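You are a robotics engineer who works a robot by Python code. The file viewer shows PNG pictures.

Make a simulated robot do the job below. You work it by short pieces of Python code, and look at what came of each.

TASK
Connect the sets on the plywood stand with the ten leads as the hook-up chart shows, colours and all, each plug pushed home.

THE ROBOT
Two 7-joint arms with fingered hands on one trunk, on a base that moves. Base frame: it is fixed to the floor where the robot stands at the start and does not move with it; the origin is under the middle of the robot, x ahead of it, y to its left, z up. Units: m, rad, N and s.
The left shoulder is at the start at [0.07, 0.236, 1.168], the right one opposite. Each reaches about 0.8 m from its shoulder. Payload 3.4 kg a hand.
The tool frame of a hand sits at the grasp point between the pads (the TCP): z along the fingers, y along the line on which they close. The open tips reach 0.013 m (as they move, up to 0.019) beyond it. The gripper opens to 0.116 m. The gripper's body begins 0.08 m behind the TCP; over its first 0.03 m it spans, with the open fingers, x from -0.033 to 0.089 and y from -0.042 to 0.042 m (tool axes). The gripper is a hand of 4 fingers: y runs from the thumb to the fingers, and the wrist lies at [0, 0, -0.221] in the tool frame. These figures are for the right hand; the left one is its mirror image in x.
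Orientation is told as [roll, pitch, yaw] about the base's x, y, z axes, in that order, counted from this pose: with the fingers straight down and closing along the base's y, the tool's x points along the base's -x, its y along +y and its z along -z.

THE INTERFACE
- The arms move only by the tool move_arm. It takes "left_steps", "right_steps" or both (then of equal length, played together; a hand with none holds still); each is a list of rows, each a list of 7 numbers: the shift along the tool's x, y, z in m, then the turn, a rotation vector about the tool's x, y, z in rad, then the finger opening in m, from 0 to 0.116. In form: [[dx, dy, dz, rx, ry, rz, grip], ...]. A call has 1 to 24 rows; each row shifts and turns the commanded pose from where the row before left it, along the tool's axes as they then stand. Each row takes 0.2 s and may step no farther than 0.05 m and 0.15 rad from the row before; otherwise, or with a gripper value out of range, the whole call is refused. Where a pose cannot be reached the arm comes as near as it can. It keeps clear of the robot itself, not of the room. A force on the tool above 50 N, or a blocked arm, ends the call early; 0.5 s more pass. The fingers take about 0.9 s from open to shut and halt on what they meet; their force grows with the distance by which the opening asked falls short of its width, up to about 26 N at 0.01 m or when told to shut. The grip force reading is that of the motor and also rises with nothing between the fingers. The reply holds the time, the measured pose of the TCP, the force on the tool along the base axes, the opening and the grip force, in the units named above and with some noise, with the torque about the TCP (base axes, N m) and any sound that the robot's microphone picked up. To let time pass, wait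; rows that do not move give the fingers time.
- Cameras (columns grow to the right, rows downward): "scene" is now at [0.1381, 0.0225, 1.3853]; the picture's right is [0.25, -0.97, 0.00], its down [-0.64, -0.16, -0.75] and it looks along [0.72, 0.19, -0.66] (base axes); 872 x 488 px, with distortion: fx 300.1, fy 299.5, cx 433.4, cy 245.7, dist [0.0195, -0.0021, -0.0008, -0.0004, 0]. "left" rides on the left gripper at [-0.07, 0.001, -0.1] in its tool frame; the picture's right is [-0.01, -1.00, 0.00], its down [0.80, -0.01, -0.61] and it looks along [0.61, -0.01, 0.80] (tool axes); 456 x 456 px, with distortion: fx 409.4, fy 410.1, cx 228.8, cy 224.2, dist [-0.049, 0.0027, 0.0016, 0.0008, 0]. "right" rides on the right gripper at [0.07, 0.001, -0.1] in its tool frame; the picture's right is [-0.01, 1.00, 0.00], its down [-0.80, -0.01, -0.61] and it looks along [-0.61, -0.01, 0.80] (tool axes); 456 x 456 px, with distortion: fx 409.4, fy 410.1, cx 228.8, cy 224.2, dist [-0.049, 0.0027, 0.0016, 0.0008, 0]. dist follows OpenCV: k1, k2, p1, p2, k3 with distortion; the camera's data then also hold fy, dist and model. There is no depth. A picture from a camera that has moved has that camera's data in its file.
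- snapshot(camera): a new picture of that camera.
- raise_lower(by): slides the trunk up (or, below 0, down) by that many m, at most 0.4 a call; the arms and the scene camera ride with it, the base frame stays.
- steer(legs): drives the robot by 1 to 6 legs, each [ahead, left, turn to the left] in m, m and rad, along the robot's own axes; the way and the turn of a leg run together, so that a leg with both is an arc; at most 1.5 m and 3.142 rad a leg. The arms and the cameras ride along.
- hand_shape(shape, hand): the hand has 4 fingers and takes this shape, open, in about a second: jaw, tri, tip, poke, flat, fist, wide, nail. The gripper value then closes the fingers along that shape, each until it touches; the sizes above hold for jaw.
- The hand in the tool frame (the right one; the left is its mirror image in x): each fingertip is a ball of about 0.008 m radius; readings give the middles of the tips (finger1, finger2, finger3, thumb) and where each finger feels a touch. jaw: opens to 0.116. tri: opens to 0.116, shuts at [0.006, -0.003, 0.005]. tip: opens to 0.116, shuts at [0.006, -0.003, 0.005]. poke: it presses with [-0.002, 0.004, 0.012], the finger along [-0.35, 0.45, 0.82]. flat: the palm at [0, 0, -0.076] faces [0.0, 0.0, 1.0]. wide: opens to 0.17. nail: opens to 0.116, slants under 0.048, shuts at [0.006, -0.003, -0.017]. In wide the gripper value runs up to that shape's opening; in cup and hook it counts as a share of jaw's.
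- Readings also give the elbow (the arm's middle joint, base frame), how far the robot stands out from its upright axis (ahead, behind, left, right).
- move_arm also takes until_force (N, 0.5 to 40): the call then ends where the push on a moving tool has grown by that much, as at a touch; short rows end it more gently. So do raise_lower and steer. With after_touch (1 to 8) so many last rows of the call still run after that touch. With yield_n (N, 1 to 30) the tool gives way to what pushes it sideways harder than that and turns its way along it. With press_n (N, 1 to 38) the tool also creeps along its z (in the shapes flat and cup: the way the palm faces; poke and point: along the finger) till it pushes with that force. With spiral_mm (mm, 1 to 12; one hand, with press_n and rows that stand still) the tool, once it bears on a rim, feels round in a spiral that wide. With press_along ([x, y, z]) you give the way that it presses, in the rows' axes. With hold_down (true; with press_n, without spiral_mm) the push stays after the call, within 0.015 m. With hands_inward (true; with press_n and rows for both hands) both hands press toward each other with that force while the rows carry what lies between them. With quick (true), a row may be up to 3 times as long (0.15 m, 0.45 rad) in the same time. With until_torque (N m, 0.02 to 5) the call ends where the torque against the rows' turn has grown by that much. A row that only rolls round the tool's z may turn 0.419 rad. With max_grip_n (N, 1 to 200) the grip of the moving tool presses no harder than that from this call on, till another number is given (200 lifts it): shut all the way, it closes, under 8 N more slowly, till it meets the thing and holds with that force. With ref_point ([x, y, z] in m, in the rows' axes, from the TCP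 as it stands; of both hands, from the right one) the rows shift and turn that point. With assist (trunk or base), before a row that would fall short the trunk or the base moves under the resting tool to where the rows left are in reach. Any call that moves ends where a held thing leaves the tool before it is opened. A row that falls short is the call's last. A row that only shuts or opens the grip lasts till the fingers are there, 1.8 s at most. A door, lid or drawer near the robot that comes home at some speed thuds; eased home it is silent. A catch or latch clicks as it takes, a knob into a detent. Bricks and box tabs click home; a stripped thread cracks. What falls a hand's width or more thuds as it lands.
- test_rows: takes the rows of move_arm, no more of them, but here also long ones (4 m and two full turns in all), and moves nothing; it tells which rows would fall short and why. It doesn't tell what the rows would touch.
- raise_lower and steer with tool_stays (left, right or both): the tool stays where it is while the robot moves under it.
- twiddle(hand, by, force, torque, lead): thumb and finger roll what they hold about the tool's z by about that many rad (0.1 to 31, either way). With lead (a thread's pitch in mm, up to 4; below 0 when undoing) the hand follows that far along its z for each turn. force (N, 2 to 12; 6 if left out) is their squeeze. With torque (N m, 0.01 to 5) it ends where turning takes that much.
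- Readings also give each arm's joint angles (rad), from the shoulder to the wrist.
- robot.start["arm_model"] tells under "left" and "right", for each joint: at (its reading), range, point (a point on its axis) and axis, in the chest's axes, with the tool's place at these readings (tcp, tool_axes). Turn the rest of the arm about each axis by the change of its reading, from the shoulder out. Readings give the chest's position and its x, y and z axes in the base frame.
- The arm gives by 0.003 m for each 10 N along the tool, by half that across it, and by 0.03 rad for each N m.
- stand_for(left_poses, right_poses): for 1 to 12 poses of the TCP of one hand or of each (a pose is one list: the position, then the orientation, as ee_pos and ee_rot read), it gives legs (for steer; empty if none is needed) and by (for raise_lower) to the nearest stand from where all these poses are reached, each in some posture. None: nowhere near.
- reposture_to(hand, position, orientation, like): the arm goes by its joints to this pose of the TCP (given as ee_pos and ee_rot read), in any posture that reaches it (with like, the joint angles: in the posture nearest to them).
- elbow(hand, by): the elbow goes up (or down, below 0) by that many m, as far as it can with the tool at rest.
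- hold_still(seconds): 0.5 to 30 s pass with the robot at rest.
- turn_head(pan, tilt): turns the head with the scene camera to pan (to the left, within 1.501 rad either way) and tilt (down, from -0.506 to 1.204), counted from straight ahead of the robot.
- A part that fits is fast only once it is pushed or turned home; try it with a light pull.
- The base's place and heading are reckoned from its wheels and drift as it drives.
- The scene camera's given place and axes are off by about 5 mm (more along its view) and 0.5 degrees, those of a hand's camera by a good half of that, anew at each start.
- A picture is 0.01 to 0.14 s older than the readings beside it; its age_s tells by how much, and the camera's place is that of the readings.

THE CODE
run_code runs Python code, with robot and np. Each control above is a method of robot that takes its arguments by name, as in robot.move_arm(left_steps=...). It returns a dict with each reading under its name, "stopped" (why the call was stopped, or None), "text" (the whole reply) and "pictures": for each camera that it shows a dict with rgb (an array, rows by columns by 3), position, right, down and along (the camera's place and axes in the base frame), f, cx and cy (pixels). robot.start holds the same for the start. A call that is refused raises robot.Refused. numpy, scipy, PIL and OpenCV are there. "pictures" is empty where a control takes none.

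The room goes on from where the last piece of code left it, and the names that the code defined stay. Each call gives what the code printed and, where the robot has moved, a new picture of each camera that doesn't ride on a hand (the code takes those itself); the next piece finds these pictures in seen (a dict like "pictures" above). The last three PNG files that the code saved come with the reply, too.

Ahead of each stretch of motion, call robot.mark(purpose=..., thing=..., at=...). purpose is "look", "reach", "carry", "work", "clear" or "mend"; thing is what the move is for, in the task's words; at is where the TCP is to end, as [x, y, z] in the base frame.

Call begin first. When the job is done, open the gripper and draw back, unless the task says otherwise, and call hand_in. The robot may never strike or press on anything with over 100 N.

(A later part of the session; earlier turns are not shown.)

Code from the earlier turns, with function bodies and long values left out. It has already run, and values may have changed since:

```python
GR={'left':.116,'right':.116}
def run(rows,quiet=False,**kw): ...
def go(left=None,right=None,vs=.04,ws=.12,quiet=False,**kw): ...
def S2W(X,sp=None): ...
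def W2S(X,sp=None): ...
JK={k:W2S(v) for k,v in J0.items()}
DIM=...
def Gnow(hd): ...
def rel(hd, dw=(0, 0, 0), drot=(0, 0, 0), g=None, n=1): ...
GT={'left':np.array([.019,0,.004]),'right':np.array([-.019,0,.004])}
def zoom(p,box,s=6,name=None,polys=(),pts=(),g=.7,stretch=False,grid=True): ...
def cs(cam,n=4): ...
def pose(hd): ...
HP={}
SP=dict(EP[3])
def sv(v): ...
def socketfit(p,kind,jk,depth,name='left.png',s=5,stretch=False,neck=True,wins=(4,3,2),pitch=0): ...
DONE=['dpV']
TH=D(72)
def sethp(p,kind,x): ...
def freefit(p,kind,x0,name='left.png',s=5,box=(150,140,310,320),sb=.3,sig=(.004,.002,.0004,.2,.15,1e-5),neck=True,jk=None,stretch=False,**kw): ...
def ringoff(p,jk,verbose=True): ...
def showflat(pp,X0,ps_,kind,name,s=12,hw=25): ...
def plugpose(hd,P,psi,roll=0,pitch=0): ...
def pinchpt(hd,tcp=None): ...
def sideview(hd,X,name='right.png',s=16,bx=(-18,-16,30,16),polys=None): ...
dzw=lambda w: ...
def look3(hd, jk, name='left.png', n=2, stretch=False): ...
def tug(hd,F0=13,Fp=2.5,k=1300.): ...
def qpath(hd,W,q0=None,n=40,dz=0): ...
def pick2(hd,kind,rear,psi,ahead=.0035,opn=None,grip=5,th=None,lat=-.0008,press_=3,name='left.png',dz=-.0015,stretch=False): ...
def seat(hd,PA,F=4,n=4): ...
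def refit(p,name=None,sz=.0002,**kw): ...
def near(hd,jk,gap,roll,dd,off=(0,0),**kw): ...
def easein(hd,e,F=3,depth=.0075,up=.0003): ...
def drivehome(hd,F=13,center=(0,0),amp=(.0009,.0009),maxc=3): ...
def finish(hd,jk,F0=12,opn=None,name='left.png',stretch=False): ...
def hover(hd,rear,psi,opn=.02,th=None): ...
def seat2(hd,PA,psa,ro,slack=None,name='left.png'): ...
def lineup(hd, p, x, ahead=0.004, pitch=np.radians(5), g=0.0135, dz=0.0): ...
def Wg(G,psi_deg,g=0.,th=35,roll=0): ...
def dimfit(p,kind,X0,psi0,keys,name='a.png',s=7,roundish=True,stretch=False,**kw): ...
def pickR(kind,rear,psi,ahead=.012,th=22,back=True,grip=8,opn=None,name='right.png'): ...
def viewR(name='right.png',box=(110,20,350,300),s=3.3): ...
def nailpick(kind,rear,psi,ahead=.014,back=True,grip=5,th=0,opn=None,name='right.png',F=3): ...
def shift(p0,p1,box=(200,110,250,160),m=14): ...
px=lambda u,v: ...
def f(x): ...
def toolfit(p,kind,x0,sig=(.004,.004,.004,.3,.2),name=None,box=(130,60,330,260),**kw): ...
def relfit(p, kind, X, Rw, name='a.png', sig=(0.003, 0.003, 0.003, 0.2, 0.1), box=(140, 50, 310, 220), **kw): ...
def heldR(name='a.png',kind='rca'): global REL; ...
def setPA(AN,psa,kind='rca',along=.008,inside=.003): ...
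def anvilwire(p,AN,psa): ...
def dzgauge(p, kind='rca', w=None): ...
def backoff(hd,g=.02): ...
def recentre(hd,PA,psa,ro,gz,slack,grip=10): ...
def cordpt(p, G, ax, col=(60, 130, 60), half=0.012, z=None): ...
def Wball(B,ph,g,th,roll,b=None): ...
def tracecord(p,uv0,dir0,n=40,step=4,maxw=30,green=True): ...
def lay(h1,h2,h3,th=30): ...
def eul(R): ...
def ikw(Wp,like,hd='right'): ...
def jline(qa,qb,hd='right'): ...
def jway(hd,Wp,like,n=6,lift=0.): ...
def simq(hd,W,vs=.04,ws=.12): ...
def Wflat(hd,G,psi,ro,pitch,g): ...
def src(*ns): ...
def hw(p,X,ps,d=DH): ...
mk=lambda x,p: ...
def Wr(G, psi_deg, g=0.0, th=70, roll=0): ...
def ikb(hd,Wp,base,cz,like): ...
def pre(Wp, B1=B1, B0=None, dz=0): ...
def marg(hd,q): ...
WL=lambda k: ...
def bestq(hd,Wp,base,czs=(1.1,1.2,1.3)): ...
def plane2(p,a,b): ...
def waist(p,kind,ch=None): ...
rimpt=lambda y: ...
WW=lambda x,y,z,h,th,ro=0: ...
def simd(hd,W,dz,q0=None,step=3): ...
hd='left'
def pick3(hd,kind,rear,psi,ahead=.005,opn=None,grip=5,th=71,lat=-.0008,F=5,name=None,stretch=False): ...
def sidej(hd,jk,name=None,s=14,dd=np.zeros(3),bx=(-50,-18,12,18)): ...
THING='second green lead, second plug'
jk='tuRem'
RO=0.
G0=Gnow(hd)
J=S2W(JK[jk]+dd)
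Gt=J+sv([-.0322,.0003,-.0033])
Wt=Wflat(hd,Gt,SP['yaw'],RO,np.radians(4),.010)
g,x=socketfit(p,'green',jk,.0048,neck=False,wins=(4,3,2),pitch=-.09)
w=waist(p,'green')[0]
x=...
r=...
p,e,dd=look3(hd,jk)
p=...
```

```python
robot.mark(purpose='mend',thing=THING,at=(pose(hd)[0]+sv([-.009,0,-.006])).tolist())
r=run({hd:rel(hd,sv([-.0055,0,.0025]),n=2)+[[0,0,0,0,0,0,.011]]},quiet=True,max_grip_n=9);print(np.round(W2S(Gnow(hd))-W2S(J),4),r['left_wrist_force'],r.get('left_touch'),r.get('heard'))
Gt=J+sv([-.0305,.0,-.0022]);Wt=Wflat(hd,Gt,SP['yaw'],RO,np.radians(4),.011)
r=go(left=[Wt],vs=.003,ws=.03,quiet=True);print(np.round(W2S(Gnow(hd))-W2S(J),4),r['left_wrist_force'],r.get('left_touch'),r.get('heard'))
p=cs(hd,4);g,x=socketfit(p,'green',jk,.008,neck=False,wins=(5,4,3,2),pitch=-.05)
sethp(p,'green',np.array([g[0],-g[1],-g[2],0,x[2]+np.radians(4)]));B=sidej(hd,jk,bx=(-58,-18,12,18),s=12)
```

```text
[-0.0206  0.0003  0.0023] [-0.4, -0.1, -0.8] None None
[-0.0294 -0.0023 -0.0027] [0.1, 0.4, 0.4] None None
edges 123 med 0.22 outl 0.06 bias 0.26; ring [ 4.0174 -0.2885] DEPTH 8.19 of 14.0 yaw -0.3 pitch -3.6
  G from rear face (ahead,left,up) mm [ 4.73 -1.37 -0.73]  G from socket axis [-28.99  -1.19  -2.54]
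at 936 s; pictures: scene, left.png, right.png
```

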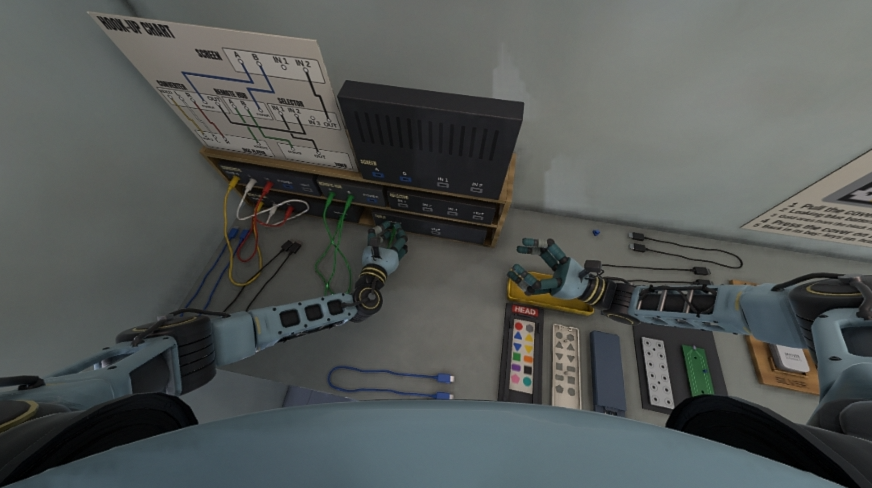

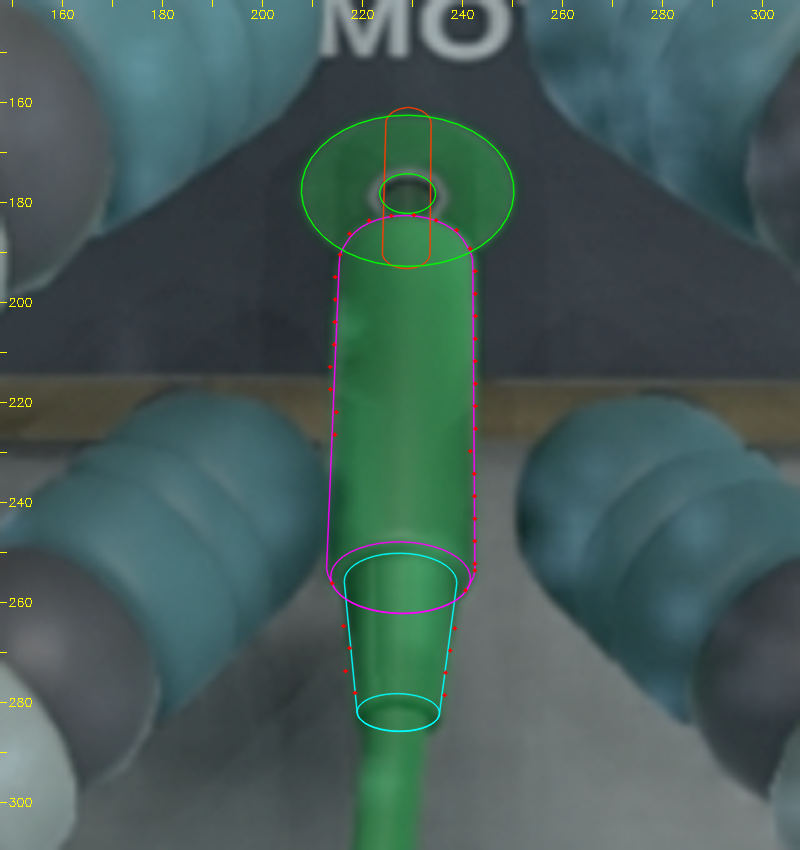

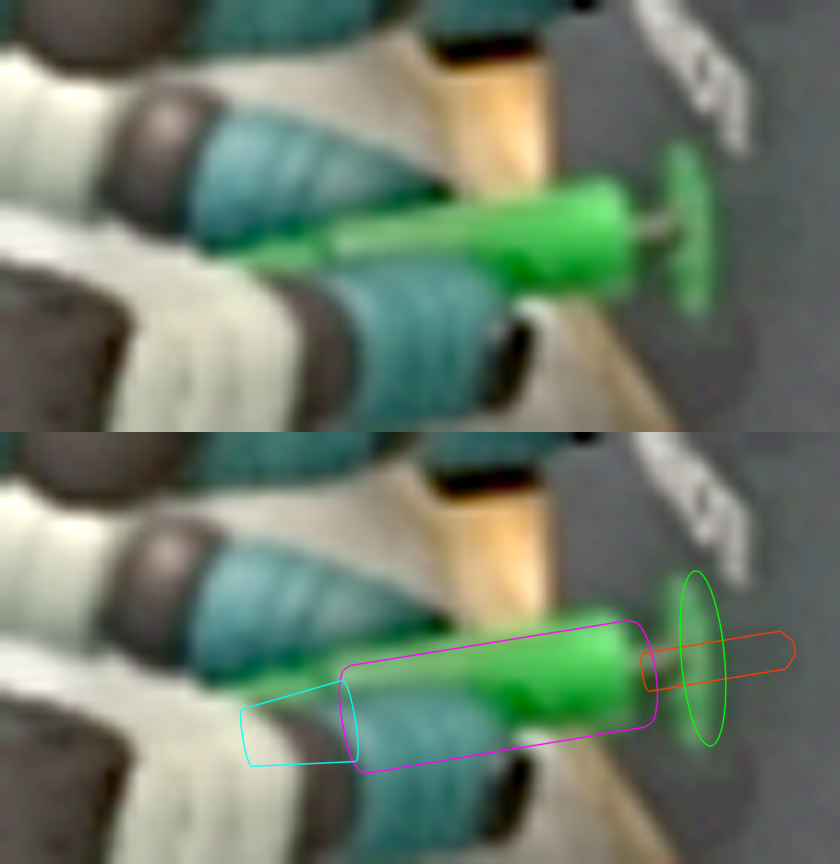

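```python
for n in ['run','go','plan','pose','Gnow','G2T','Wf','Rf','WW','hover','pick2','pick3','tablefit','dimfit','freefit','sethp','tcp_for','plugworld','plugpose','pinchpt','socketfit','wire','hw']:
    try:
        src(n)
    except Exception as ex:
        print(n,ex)
print(DIM,GT,GR,HP)
p=cs('left',4);zoom(p,(150,120,310,320),5,'left.png',grid=False)
B=sidej('left','tuRem',bx=(-58,-18,12,18),s=12)
```

```text
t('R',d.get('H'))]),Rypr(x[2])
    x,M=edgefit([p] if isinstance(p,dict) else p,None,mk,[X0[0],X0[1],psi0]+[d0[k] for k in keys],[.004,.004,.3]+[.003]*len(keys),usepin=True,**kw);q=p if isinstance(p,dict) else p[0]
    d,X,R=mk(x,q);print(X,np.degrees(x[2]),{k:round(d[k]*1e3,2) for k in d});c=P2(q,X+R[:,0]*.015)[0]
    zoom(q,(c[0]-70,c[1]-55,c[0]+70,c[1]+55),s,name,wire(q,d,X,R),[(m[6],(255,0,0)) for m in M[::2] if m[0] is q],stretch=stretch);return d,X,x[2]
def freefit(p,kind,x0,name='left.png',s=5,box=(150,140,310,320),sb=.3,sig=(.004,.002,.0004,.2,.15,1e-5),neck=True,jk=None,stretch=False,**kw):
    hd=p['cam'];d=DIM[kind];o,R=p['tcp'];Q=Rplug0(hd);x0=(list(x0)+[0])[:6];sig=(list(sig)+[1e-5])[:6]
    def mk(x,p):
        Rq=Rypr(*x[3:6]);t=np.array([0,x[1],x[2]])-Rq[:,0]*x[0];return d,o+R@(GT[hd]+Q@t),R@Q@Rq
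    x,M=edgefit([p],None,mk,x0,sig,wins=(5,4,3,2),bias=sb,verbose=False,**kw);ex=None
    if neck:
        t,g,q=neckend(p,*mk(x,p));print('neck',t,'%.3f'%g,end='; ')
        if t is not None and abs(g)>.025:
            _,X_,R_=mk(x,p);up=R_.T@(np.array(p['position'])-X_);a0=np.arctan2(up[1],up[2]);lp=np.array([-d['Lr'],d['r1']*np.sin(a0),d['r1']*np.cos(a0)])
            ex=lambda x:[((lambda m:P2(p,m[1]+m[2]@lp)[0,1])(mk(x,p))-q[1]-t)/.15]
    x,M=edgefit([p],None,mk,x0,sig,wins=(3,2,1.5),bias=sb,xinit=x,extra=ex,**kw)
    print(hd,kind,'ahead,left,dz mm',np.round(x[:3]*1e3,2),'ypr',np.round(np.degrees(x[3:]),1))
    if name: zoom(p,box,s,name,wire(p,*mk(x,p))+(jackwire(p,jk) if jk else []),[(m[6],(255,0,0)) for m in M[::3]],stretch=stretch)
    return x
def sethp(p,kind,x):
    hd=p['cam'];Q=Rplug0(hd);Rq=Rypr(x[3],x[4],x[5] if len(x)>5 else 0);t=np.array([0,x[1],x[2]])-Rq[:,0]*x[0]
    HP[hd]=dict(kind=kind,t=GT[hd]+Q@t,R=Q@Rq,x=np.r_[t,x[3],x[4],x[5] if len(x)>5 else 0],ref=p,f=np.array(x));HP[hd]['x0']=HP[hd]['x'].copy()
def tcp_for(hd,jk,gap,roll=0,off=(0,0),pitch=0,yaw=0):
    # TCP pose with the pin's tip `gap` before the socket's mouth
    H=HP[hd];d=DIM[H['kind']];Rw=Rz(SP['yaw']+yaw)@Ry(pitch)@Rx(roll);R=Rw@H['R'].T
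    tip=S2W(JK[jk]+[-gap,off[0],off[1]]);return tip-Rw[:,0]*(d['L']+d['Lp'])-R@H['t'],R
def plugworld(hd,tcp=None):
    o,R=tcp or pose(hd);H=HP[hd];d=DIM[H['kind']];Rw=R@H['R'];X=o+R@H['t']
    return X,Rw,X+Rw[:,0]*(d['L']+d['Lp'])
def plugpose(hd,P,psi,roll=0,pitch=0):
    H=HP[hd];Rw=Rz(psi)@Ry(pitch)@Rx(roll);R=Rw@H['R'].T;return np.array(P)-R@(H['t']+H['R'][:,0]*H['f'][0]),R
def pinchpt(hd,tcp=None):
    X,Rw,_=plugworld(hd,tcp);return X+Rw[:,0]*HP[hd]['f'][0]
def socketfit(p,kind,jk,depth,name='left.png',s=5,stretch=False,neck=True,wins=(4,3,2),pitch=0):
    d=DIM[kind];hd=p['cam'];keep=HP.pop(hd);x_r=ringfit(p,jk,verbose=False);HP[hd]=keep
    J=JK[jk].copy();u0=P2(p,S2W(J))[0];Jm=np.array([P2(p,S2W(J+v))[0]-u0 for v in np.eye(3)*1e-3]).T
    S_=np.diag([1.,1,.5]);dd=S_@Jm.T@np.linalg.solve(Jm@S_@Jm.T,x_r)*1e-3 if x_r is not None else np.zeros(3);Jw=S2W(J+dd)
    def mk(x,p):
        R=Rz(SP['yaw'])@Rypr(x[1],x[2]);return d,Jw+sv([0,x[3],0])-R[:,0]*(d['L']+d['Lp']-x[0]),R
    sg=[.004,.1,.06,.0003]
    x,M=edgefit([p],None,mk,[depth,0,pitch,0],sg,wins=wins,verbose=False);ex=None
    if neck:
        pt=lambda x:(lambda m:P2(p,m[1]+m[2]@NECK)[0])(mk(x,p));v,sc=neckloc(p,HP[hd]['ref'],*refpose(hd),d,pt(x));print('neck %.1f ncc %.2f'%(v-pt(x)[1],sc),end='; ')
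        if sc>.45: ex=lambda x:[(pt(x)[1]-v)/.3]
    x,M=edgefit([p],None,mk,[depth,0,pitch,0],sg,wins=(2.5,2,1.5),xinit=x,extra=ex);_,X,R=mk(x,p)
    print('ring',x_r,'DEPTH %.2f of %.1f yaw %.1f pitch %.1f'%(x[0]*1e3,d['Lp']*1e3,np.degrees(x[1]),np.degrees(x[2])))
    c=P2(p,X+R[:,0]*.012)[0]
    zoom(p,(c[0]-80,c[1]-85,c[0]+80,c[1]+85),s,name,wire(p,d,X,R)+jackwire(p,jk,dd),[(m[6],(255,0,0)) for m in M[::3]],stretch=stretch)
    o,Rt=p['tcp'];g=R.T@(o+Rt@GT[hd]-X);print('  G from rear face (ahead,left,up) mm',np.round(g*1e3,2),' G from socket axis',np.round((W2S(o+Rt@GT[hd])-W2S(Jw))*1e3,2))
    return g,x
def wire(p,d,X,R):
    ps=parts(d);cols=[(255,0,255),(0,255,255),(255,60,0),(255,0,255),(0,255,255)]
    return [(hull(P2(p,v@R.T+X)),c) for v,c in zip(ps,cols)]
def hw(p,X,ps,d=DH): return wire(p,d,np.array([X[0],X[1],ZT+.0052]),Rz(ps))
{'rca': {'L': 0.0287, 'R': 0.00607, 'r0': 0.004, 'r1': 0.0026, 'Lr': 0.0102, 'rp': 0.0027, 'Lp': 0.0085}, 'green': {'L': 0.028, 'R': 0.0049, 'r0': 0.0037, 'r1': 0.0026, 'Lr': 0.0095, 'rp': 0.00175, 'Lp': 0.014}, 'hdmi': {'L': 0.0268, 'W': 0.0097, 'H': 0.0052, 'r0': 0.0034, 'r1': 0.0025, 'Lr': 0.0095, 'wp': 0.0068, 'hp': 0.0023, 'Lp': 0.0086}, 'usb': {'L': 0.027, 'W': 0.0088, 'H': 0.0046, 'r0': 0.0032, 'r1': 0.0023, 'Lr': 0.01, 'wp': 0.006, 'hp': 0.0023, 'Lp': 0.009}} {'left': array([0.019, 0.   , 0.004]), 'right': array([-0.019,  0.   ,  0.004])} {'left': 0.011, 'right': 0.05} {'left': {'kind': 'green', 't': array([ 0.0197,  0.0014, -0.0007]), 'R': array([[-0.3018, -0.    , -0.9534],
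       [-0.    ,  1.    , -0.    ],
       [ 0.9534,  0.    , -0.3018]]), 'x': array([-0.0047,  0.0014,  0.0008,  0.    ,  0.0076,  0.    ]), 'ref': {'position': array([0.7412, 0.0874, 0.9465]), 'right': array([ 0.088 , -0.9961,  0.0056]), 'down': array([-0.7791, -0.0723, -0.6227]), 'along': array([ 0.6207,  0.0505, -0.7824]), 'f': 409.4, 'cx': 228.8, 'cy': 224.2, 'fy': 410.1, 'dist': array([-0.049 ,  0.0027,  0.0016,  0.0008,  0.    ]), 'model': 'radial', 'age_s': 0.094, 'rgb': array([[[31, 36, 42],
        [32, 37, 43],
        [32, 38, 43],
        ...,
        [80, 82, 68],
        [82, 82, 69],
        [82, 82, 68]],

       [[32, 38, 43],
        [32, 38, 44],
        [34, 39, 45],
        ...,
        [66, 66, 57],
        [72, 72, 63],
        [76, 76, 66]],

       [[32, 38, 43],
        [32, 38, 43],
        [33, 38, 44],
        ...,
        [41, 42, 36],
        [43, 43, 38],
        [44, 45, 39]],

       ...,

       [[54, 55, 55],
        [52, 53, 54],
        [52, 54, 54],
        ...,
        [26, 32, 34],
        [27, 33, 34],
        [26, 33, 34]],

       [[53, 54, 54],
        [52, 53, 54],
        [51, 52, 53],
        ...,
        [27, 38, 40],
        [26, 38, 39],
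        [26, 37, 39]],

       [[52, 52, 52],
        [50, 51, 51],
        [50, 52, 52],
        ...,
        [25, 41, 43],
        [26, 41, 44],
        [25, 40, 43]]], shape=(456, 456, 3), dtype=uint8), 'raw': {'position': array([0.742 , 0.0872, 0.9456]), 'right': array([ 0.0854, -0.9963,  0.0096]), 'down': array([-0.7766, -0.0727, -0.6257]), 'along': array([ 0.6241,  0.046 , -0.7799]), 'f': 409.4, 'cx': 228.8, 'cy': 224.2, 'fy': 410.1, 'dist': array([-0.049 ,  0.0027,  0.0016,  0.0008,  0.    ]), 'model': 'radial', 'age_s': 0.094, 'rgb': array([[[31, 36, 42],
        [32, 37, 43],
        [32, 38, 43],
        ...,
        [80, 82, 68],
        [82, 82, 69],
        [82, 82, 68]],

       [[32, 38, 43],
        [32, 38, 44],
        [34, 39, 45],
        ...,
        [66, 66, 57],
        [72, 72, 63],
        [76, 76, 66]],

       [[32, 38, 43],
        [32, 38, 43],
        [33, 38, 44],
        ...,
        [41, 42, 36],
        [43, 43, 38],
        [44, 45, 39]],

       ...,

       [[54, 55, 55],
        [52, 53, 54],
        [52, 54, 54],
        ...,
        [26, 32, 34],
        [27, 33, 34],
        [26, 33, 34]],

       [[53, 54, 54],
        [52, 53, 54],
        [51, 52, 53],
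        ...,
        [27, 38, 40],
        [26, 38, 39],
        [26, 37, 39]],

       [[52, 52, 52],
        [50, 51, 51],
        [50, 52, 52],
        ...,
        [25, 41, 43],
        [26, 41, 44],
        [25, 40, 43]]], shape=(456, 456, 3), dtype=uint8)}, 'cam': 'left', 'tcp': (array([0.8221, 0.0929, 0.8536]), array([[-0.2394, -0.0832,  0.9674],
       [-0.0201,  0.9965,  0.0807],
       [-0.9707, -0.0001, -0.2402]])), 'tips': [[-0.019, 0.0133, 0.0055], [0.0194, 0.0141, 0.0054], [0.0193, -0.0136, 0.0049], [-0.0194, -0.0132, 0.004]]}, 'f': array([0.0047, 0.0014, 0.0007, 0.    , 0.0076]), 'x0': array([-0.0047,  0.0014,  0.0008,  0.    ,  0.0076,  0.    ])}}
at 936 s; pictures: left.png, right.png
```

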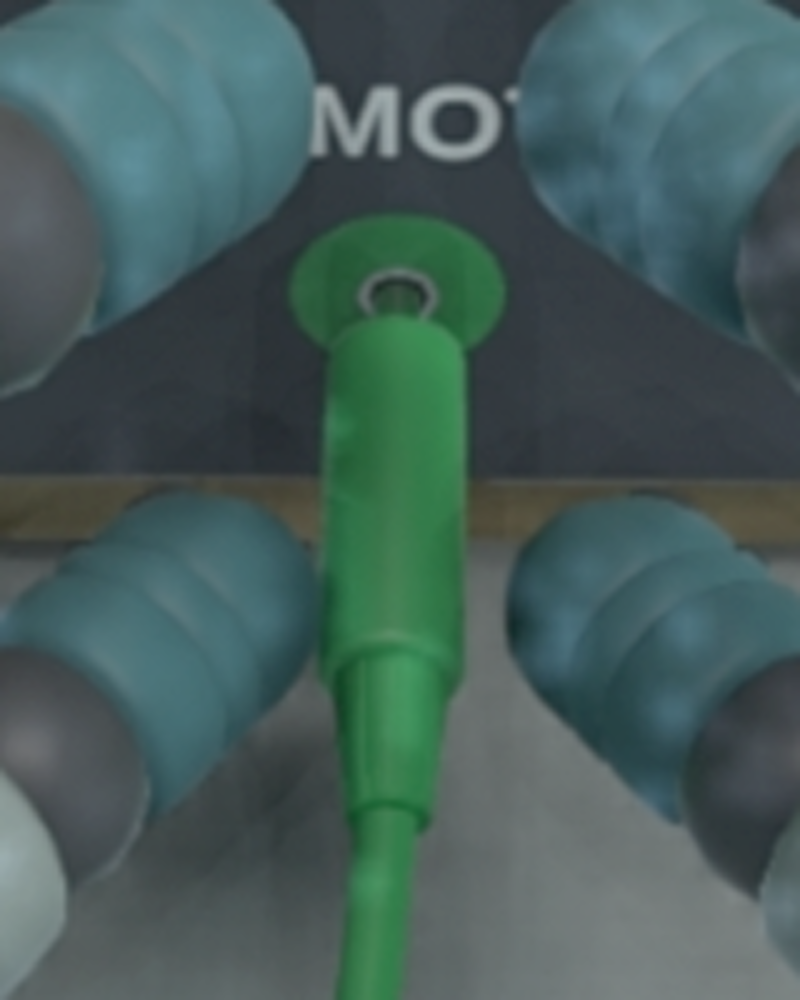

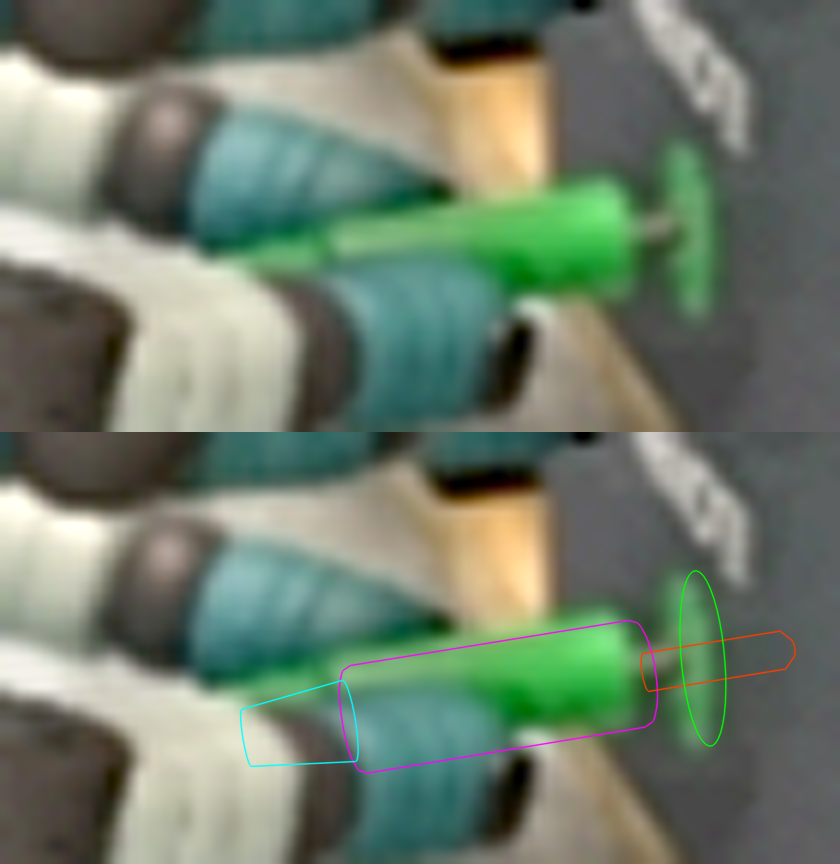

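```python
hd='left';jk='tuRem'
robot.mark(purpose='mend',thing=THING,at=pose(hd)[0].tolist())
r=run({hd:rel(hd,sv([0,.0008,.0004]))+[[0,0,0,0,0,0,0.]]*3},max_grip_n=9)
p=cs(hd,4);print(waist(p,'green'))
g,x=socketfit(p,'green',jk,.008,neck=False,wins=(2.5,2))
B=sidej('left','tuRem',bx=(-58,-18,12,18),s=12)
```

```text
t=937.6 stopped=None
 l p=[0.8212, 0.0964, 0.8543] e=[0.002, -1.33, 0.08] F=[0.7, -0.4, 0.4] gap=0.0010 gf=9.5 elb=[0.4191, 0.2291, 1.1003] q=[0.46, 0.52, -1.45, 1.31, -1.16, -0.84, -2.53]
 r p=[0.7829, -0.2201, 0.9462] e=[-3.094, 1.483, 1.477] F=[-0.2, 0.6, -0.2] gap=0.0498 gf=0.1 elb=[0.6548, -0.527, 1.2025] q=[0.9, 0.95, -2.11, 1.32, 0.77, 1.25, 1.78]
  >> left_mean force: [0.02, -0.16, 0.06] | left_touch: [-, [0.0185, 0.0055, 0.0047], [0.0186, -0.0051, 0.0051], -] | right_mean force: [0.03, -0.05, 0.05] | left joints allow a turn about the tool's z of: [0.524, -5.585]
(np.float64(22.574544270833343), np.float64(231.75204976399738))
edges 83 med 0.15 outl 0.05 bias 0.52; ring [ 2.9096 -3.2255] DEPTH 8.10 of 14.0 yaw -0.7 pitch -1.2
  G from rear face (ahead,left,up) mm [ 3.99 -0.13 -0.74]  G from socket axis [-29.89   0.16  -1.39]
at 938 s; pictures: scene, left.png, right.png
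```

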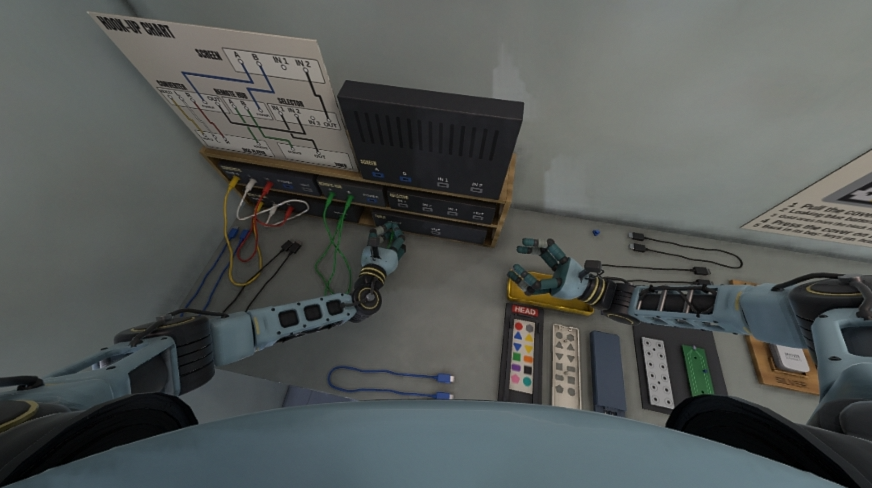

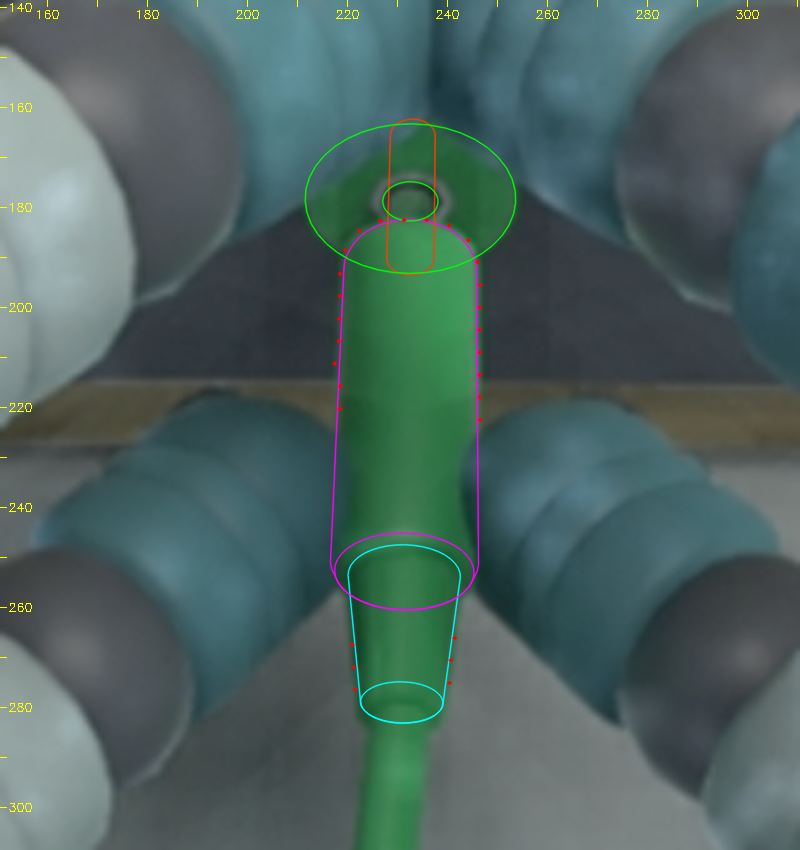

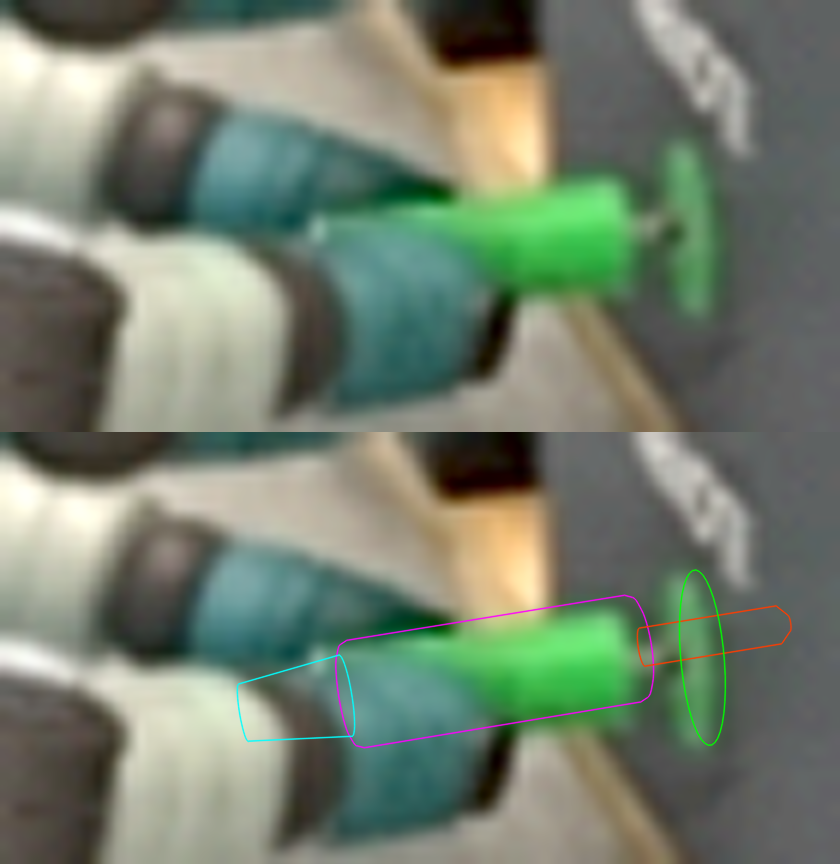

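```python
robot.mark(purpose='work',thing=THING,at=(pose(hd)[0]+sv([.006,0,0])).tolist())
r=run({hd:[[0,0,0,0,0,0,0.]]*1},max_grip_n=200,quiet=True)
r=drivehome(hd,15.5,amp=(.0006,.0006),maxc=1)
p=cs(hd,4);print(waist(p,'green'))
g,x=socketfit(p,'green',jk,.010,neck=False,wins=(2.5,2))
B=sidej('left','tuRem',bx=(-58,-18,12,18),s=12)
```

```text
940.0 [-10.9, -0.5, 1.0] [ -22.2 -148.8  834.8] snap None
(np.float64(19.393051147460966), np.float64(232.79061126708984))
edges 81 med 0.12 outl 0.01 bias 0.42; ring [ 2.83   -1.6636] DEPTH 13.35 of 14.0 yaw -0.1 pitch -1.1
  G from rear face (ahead,left,up) mm [ 5.77  0.09 -1.75]  G from socket axis [-22.84   0.12  -2.19]
at 940 s; pictures: scene, left.png, right.png
```

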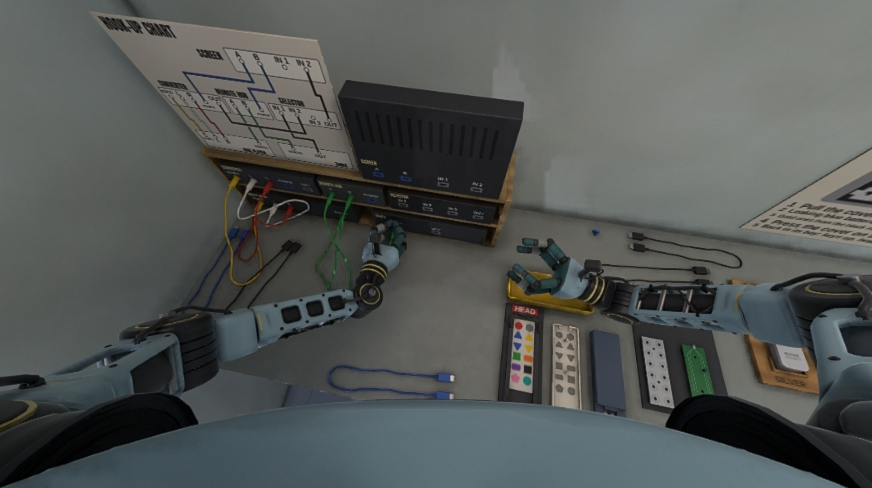

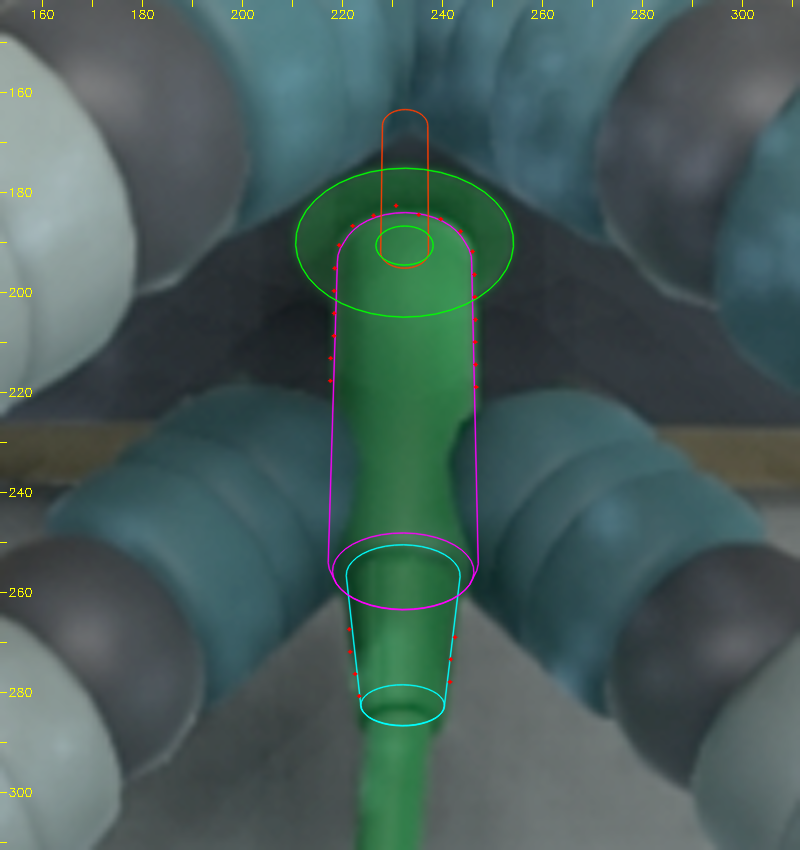

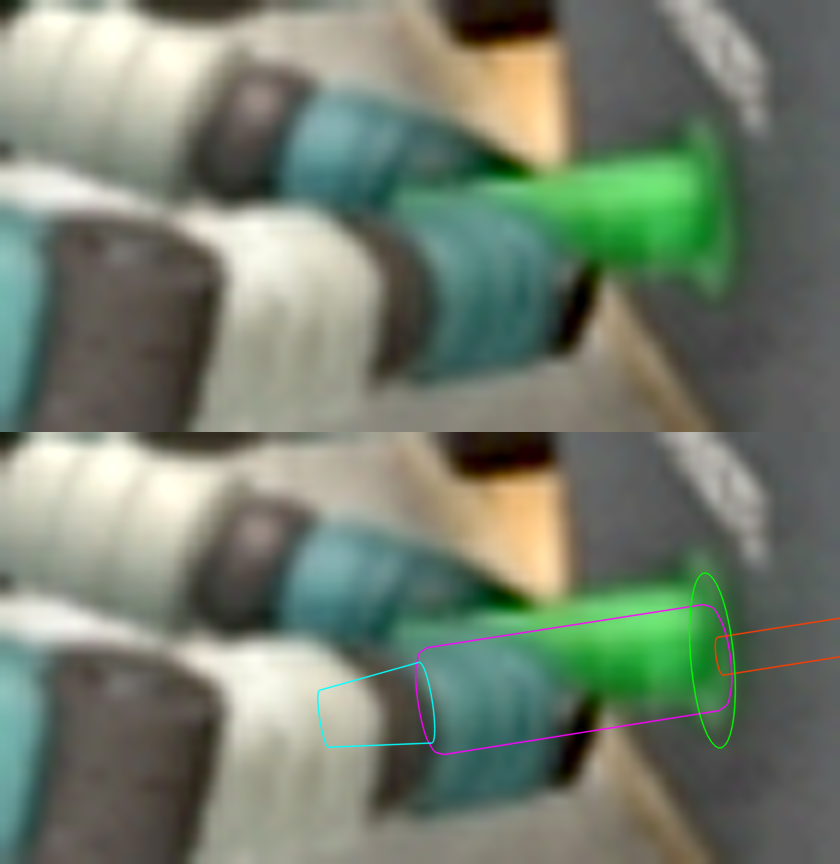

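```python
p=finish(hd,jk,11)
DONE.append(jk);print(DONE)
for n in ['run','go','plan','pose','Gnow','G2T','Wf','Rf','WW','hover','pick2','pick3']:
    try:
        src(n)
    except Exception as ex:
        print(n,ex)
```

```text
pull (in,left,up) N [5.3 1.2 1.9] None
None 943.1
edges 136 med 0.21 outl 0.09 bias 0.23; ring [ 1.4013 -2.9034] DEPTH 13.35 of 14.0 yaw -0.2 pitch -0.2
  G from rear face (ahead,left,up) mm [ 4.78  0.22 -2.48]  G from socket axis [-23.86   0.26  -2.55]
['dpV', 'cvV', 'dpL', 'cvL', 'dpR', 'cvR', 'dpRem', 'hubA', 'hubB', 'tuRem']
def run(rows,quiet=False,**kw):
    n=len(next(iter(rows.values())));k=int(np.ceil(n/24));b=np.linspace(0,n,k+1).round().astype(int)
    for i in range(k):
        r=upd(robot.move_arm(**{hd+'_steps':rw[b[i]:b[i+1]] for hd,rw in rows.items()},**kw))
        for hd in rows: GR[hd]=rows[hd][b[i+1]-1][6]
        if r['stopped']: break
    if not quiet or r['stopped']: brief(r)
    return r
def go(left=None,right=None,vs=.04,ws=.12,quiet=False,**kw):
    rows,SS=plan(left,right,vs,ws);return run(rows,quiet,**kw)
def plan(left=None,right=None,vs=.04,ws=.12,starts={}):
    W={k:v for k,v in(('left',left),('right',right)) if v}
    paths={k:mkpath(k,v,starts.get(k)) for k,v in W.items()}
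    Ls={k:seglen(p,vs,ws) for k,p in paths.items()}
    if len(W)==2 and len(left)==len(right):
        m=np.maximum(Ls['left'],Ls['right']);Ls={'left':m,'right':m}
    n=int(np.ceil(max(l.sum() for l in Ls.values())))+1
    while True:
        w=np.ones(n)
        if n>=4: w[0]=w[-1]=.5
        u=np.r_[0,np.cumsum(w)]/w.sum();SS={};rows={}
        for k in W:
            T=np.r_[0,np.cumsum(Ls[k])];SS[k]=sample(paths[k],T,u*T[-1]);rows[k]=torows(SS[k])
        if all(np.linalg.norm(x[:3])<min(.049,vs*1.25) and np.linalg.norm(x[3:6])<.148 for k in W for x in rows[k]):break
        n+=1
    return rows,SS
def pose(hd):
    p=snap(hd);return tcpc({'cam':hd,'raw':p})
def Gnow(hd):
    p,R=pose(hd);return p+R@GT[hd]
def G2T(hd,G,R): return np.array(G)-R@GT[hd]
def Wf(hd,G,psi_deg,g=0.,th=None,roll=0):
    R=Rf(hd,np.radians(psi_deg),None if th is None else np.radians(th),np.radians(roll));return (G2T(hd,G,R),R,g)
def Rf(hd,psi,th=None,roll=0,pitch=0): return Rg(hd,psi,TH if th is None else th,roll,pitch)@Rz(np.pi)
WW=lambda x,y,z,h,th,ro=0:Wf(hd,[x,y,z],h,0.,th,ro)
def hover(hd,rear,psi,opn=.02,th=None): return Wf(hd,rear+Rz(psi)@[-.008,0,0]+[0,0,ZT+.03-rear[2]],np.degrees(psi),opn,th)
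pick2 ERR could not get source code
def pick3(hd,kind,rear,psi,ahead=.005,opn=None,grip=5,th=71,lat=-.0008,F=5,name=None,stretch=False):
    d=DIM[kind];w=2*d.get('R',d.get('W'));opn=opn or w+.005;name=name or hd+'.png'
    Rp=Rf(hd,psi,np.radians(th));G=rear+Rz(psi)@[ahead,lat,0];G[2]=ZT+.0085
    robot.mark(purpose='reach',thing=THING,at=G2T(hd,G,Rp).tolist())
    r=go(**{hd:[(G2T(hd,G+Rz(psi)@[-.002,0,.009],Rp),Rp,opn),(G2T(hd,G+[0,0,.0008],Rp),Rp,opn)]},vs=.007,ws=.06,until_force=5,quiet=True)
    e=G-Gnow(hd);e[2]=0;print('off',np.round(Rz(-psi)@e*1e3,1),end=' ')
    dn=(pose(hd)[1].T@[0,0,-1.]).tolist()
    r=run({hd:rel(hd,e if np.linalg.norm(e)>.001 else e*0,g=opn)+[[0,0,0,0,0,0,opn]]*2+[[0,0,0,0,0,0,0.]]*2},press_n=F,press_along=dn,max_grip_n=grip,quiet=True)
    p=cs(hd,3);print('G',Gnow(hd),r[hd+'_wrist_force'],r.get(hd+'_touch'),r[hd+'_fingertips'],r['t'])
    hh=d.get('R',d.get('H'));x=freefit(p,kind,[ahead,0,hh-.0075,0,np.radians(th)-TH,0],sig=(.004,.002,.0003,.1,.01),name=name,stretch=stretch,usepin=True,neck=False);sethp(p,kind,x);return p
at 943 s; pictures: scene, left.png
```

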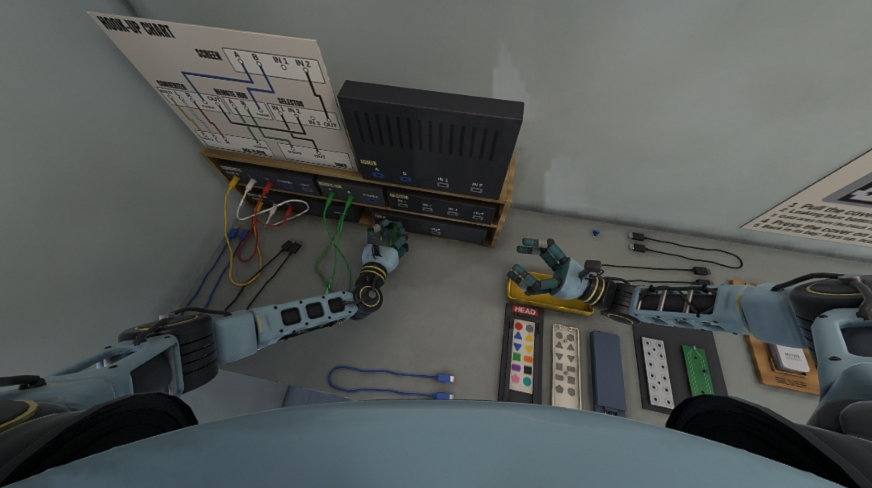

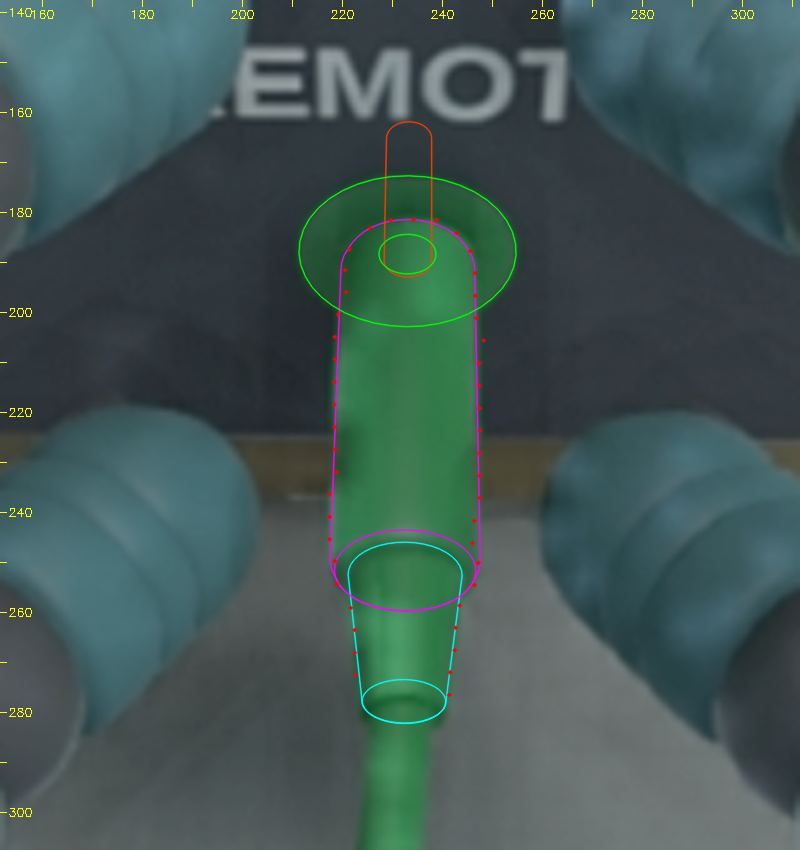

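```python
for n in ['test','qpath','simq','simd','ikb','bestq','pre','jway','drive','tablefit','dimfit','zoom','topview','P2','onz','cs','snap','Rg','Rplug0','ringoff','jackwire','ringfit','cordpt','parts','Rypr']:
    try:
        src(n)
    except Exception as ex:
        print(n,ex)
print(np.degrees(TH),JK,SP)
```

```text
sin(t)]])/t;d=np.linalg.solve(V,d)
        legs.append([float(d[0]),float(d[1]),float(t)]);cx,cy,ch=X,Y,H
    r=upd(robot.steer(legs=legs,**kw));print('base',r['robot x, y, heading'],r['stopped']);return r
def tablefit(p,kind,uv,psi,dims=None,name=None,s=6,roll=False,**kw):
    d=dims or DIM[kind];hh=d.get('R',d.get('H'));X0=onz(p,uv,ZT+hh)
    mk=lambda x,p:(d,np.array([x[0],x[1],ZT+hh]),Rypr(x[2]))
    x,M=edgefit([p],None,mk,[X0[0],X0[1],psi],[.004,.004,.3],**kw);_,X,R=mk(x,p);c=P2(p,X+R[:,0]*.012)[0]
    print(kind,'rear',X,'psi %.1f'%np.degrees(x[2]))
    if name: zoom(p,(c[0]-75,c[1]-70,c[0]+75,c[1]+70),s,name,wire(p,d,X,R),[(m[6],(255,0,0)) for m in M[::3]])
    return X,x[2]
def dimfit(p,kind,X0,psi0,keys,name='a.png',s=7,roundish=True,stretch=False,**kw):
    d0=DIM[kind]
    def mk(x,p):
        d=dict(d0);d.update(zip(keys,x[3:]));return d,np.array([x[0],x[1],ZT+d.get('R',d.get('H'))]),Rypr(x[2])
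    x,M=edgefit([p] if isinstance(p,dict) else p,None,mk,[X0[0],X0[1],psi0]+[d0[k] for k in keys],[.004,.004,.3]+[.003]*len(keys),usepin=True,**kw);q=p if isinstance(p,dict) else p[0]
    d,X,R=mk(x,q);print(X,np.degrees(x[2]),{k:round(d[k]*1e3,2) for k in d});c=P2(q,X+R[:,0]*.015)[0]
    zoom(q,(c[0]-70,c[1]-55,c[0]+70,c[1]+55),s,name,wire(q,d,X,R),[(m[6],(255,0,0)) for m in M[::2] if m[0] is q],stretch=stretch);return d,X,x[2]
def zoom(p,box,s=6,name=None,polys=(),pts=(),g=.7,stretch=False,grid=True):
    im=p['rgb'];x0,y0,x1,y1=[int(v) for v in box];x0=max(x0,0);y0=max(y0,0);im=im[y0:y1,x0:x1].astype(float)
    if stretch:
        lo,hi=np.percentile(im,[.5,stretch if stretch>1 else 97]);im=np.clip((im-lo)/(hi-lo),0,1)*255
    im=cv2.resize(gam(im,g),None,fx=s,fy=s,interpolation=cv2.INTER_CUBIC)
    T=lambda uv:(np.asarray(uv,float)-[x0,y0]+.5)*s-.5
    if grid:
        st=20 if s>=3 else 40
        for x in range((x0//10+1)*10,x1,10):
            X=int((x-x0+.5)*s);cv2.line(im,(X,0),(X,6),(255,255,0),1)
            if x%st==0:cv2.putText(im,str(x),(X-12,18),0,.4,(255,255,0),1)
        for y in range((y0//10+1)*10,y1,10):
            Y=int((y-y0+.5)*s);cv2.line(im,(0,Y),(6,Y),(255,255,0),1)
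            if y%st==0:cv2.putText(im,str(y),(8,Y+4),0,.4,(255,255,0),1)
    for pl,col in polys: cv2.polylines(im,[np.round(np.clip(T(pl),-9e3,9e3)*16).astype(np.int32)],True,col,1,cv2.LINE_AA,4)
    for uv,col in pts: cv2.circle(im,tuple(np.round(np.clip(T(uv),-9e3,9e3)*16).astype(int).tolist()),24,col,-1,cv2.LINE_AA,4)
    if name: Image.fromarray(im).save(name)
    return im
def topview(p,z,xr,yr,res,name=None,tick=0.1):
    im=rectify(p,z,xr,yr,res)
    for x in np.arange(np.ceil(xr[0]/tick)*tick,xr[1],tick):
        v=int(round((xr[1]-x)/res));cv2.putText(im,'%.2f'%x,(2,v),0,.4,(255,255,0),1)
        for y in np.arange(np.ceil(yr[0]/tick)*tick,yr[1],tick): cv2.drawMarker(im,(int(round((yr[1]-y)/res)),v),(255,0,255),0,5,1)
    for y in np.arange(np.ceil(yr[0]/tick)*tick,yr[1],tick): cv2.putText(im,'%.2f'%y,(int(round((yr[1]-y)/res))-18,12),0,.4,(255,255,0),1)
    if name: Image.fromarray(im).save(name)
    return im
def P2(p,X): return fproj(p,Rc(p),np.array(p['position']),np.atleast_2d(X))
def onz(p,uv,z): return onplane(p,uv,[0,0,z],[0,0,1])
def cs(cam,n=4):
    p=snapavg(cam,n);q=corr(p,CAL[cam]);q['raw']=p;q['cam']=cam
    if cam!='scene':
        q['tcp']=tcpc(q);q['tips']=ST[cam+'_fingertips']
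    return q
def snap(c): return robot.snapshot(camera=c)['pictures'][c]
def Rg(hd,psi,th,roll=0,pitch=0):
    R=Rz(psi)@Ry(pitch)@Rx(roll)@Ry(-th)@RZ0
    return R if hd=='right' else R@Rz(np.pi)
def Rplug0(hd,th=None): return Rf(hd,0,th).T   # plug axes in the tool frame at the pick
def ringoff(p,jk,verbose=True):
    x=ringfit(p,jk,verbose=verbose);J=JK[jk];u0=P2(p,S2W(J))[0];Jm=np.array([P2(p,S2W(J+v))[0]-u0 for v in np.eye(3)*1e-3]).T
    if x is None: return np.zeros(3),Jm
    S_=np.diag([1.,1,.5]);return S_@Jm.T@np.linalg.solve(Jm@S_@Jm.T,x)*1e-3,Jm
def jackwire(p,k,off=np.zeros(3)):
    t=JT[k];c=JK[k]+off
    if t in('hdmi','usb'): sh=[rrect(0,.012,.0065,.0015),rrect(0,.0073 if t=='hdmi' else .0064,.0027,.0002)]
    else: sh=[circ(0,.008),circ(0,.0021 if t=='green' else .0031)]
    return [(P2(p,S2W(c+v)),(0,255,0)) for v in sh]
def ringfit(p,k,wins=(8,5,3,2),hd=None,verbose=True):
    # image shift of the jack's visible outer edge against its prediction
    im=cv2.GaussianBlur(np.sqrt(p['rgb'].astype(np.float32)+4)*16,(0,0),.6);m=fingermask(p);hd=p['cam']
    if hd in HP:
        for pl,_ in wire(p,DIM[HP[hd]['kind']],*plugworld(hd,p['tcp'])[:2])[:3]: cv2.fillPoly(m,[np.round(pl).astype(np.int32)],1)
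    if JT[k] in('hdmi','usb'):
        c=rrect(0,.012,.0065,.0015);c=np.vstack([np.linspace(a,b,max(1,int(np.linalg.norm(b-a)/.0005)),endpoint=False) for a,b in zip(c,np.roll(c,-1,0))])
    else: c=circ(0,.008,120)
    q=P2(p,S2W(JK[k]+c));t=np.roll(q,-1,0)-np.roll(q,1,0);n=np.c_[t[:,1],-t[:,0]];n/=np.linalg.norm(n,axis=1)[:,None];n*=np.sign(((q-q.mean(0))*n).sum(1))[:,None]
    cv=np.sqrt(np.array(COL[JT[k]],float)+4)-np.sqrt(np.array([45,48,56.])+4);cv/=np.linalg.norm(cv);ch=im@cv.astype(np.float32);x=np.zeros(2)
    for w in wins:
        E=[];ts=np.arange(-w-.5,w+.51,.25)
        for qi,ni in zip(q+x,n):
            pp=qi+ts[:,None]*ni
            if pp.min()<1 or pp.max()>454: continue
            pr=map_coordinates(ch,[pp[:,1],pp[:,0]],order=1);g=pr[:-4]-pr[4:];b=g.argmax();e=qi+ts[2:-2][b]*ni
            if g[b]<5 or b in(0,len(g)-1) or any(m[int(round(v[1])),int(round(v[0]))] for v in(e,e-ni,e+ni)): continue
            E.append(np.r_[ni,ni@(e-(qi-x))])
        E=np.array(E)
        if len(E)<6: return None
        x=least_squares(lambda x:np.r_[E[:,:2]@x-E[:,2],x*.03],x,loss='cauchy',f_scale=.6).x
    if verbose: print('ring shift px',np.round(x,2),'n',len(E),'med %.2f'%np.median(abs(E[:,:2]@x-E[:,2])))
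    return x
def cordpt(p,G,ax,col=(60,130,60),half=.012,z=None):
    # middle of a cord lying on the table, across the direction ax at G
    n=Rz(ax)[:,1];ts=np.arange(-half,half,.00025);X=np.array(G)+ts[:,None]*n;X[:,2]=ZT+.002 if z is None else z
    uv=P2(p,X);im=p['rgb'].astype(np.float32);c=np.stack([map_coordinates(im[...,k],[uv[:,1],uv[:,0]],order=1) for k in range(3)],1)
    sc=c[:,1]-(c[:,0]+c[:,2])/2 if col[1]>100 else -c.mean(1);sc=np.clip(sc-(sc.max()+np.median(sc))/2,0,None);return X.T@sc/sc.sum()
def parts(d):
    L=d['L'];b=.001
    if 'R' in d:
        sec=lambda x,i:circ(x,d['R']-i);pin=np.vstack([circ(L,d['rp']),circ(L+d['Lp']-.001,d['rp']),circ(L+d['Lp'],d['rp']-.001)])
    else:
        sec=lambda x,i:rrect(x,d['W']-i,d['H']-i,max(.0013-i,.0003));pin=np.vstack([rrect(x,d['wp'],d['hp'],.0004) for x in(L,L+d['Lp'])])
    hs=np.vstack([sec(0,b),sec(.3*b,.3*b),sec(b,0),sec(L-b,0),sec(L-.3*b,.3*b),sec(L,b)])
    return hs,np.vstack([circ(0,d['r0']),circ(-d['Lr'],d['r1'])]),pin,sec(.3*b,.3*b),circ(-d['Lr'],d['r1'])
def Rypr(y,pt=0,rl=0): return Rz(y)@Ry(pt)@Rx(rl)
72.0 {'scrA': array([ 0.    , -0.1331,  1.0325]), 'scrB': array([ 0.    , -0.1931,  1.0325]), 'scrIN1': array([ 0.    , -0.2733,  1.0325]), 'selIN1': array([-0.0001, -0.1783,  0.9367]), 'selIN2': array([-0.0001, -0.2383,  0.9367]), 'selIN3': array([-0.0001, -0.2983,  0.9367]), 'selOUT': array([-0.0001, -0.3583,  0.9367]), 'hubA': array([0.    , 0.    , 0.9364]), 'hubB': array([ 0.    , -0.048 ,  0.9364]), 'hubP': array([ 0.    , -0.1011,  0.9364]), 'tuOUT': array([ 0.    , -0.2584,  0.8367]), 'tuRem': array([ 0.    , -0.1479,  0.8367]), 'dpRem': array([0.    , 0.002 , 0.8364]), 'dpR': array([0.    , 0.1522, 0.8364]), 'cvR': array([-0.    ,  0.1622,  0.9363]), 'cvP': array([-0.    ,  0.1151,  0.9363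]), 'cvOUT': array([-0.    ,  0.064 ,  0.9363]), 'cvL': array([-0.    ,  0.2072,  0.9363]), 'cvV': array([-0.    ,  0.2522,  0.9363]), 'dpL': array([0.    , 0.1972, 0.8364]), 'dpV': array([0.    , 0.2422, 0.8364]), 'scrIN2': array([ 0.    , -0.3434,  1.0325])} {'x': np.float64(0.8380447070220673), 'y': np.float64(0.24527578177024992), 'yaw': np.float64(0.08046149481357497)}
at 943 s; pictures: none, as the robot has not moved
```

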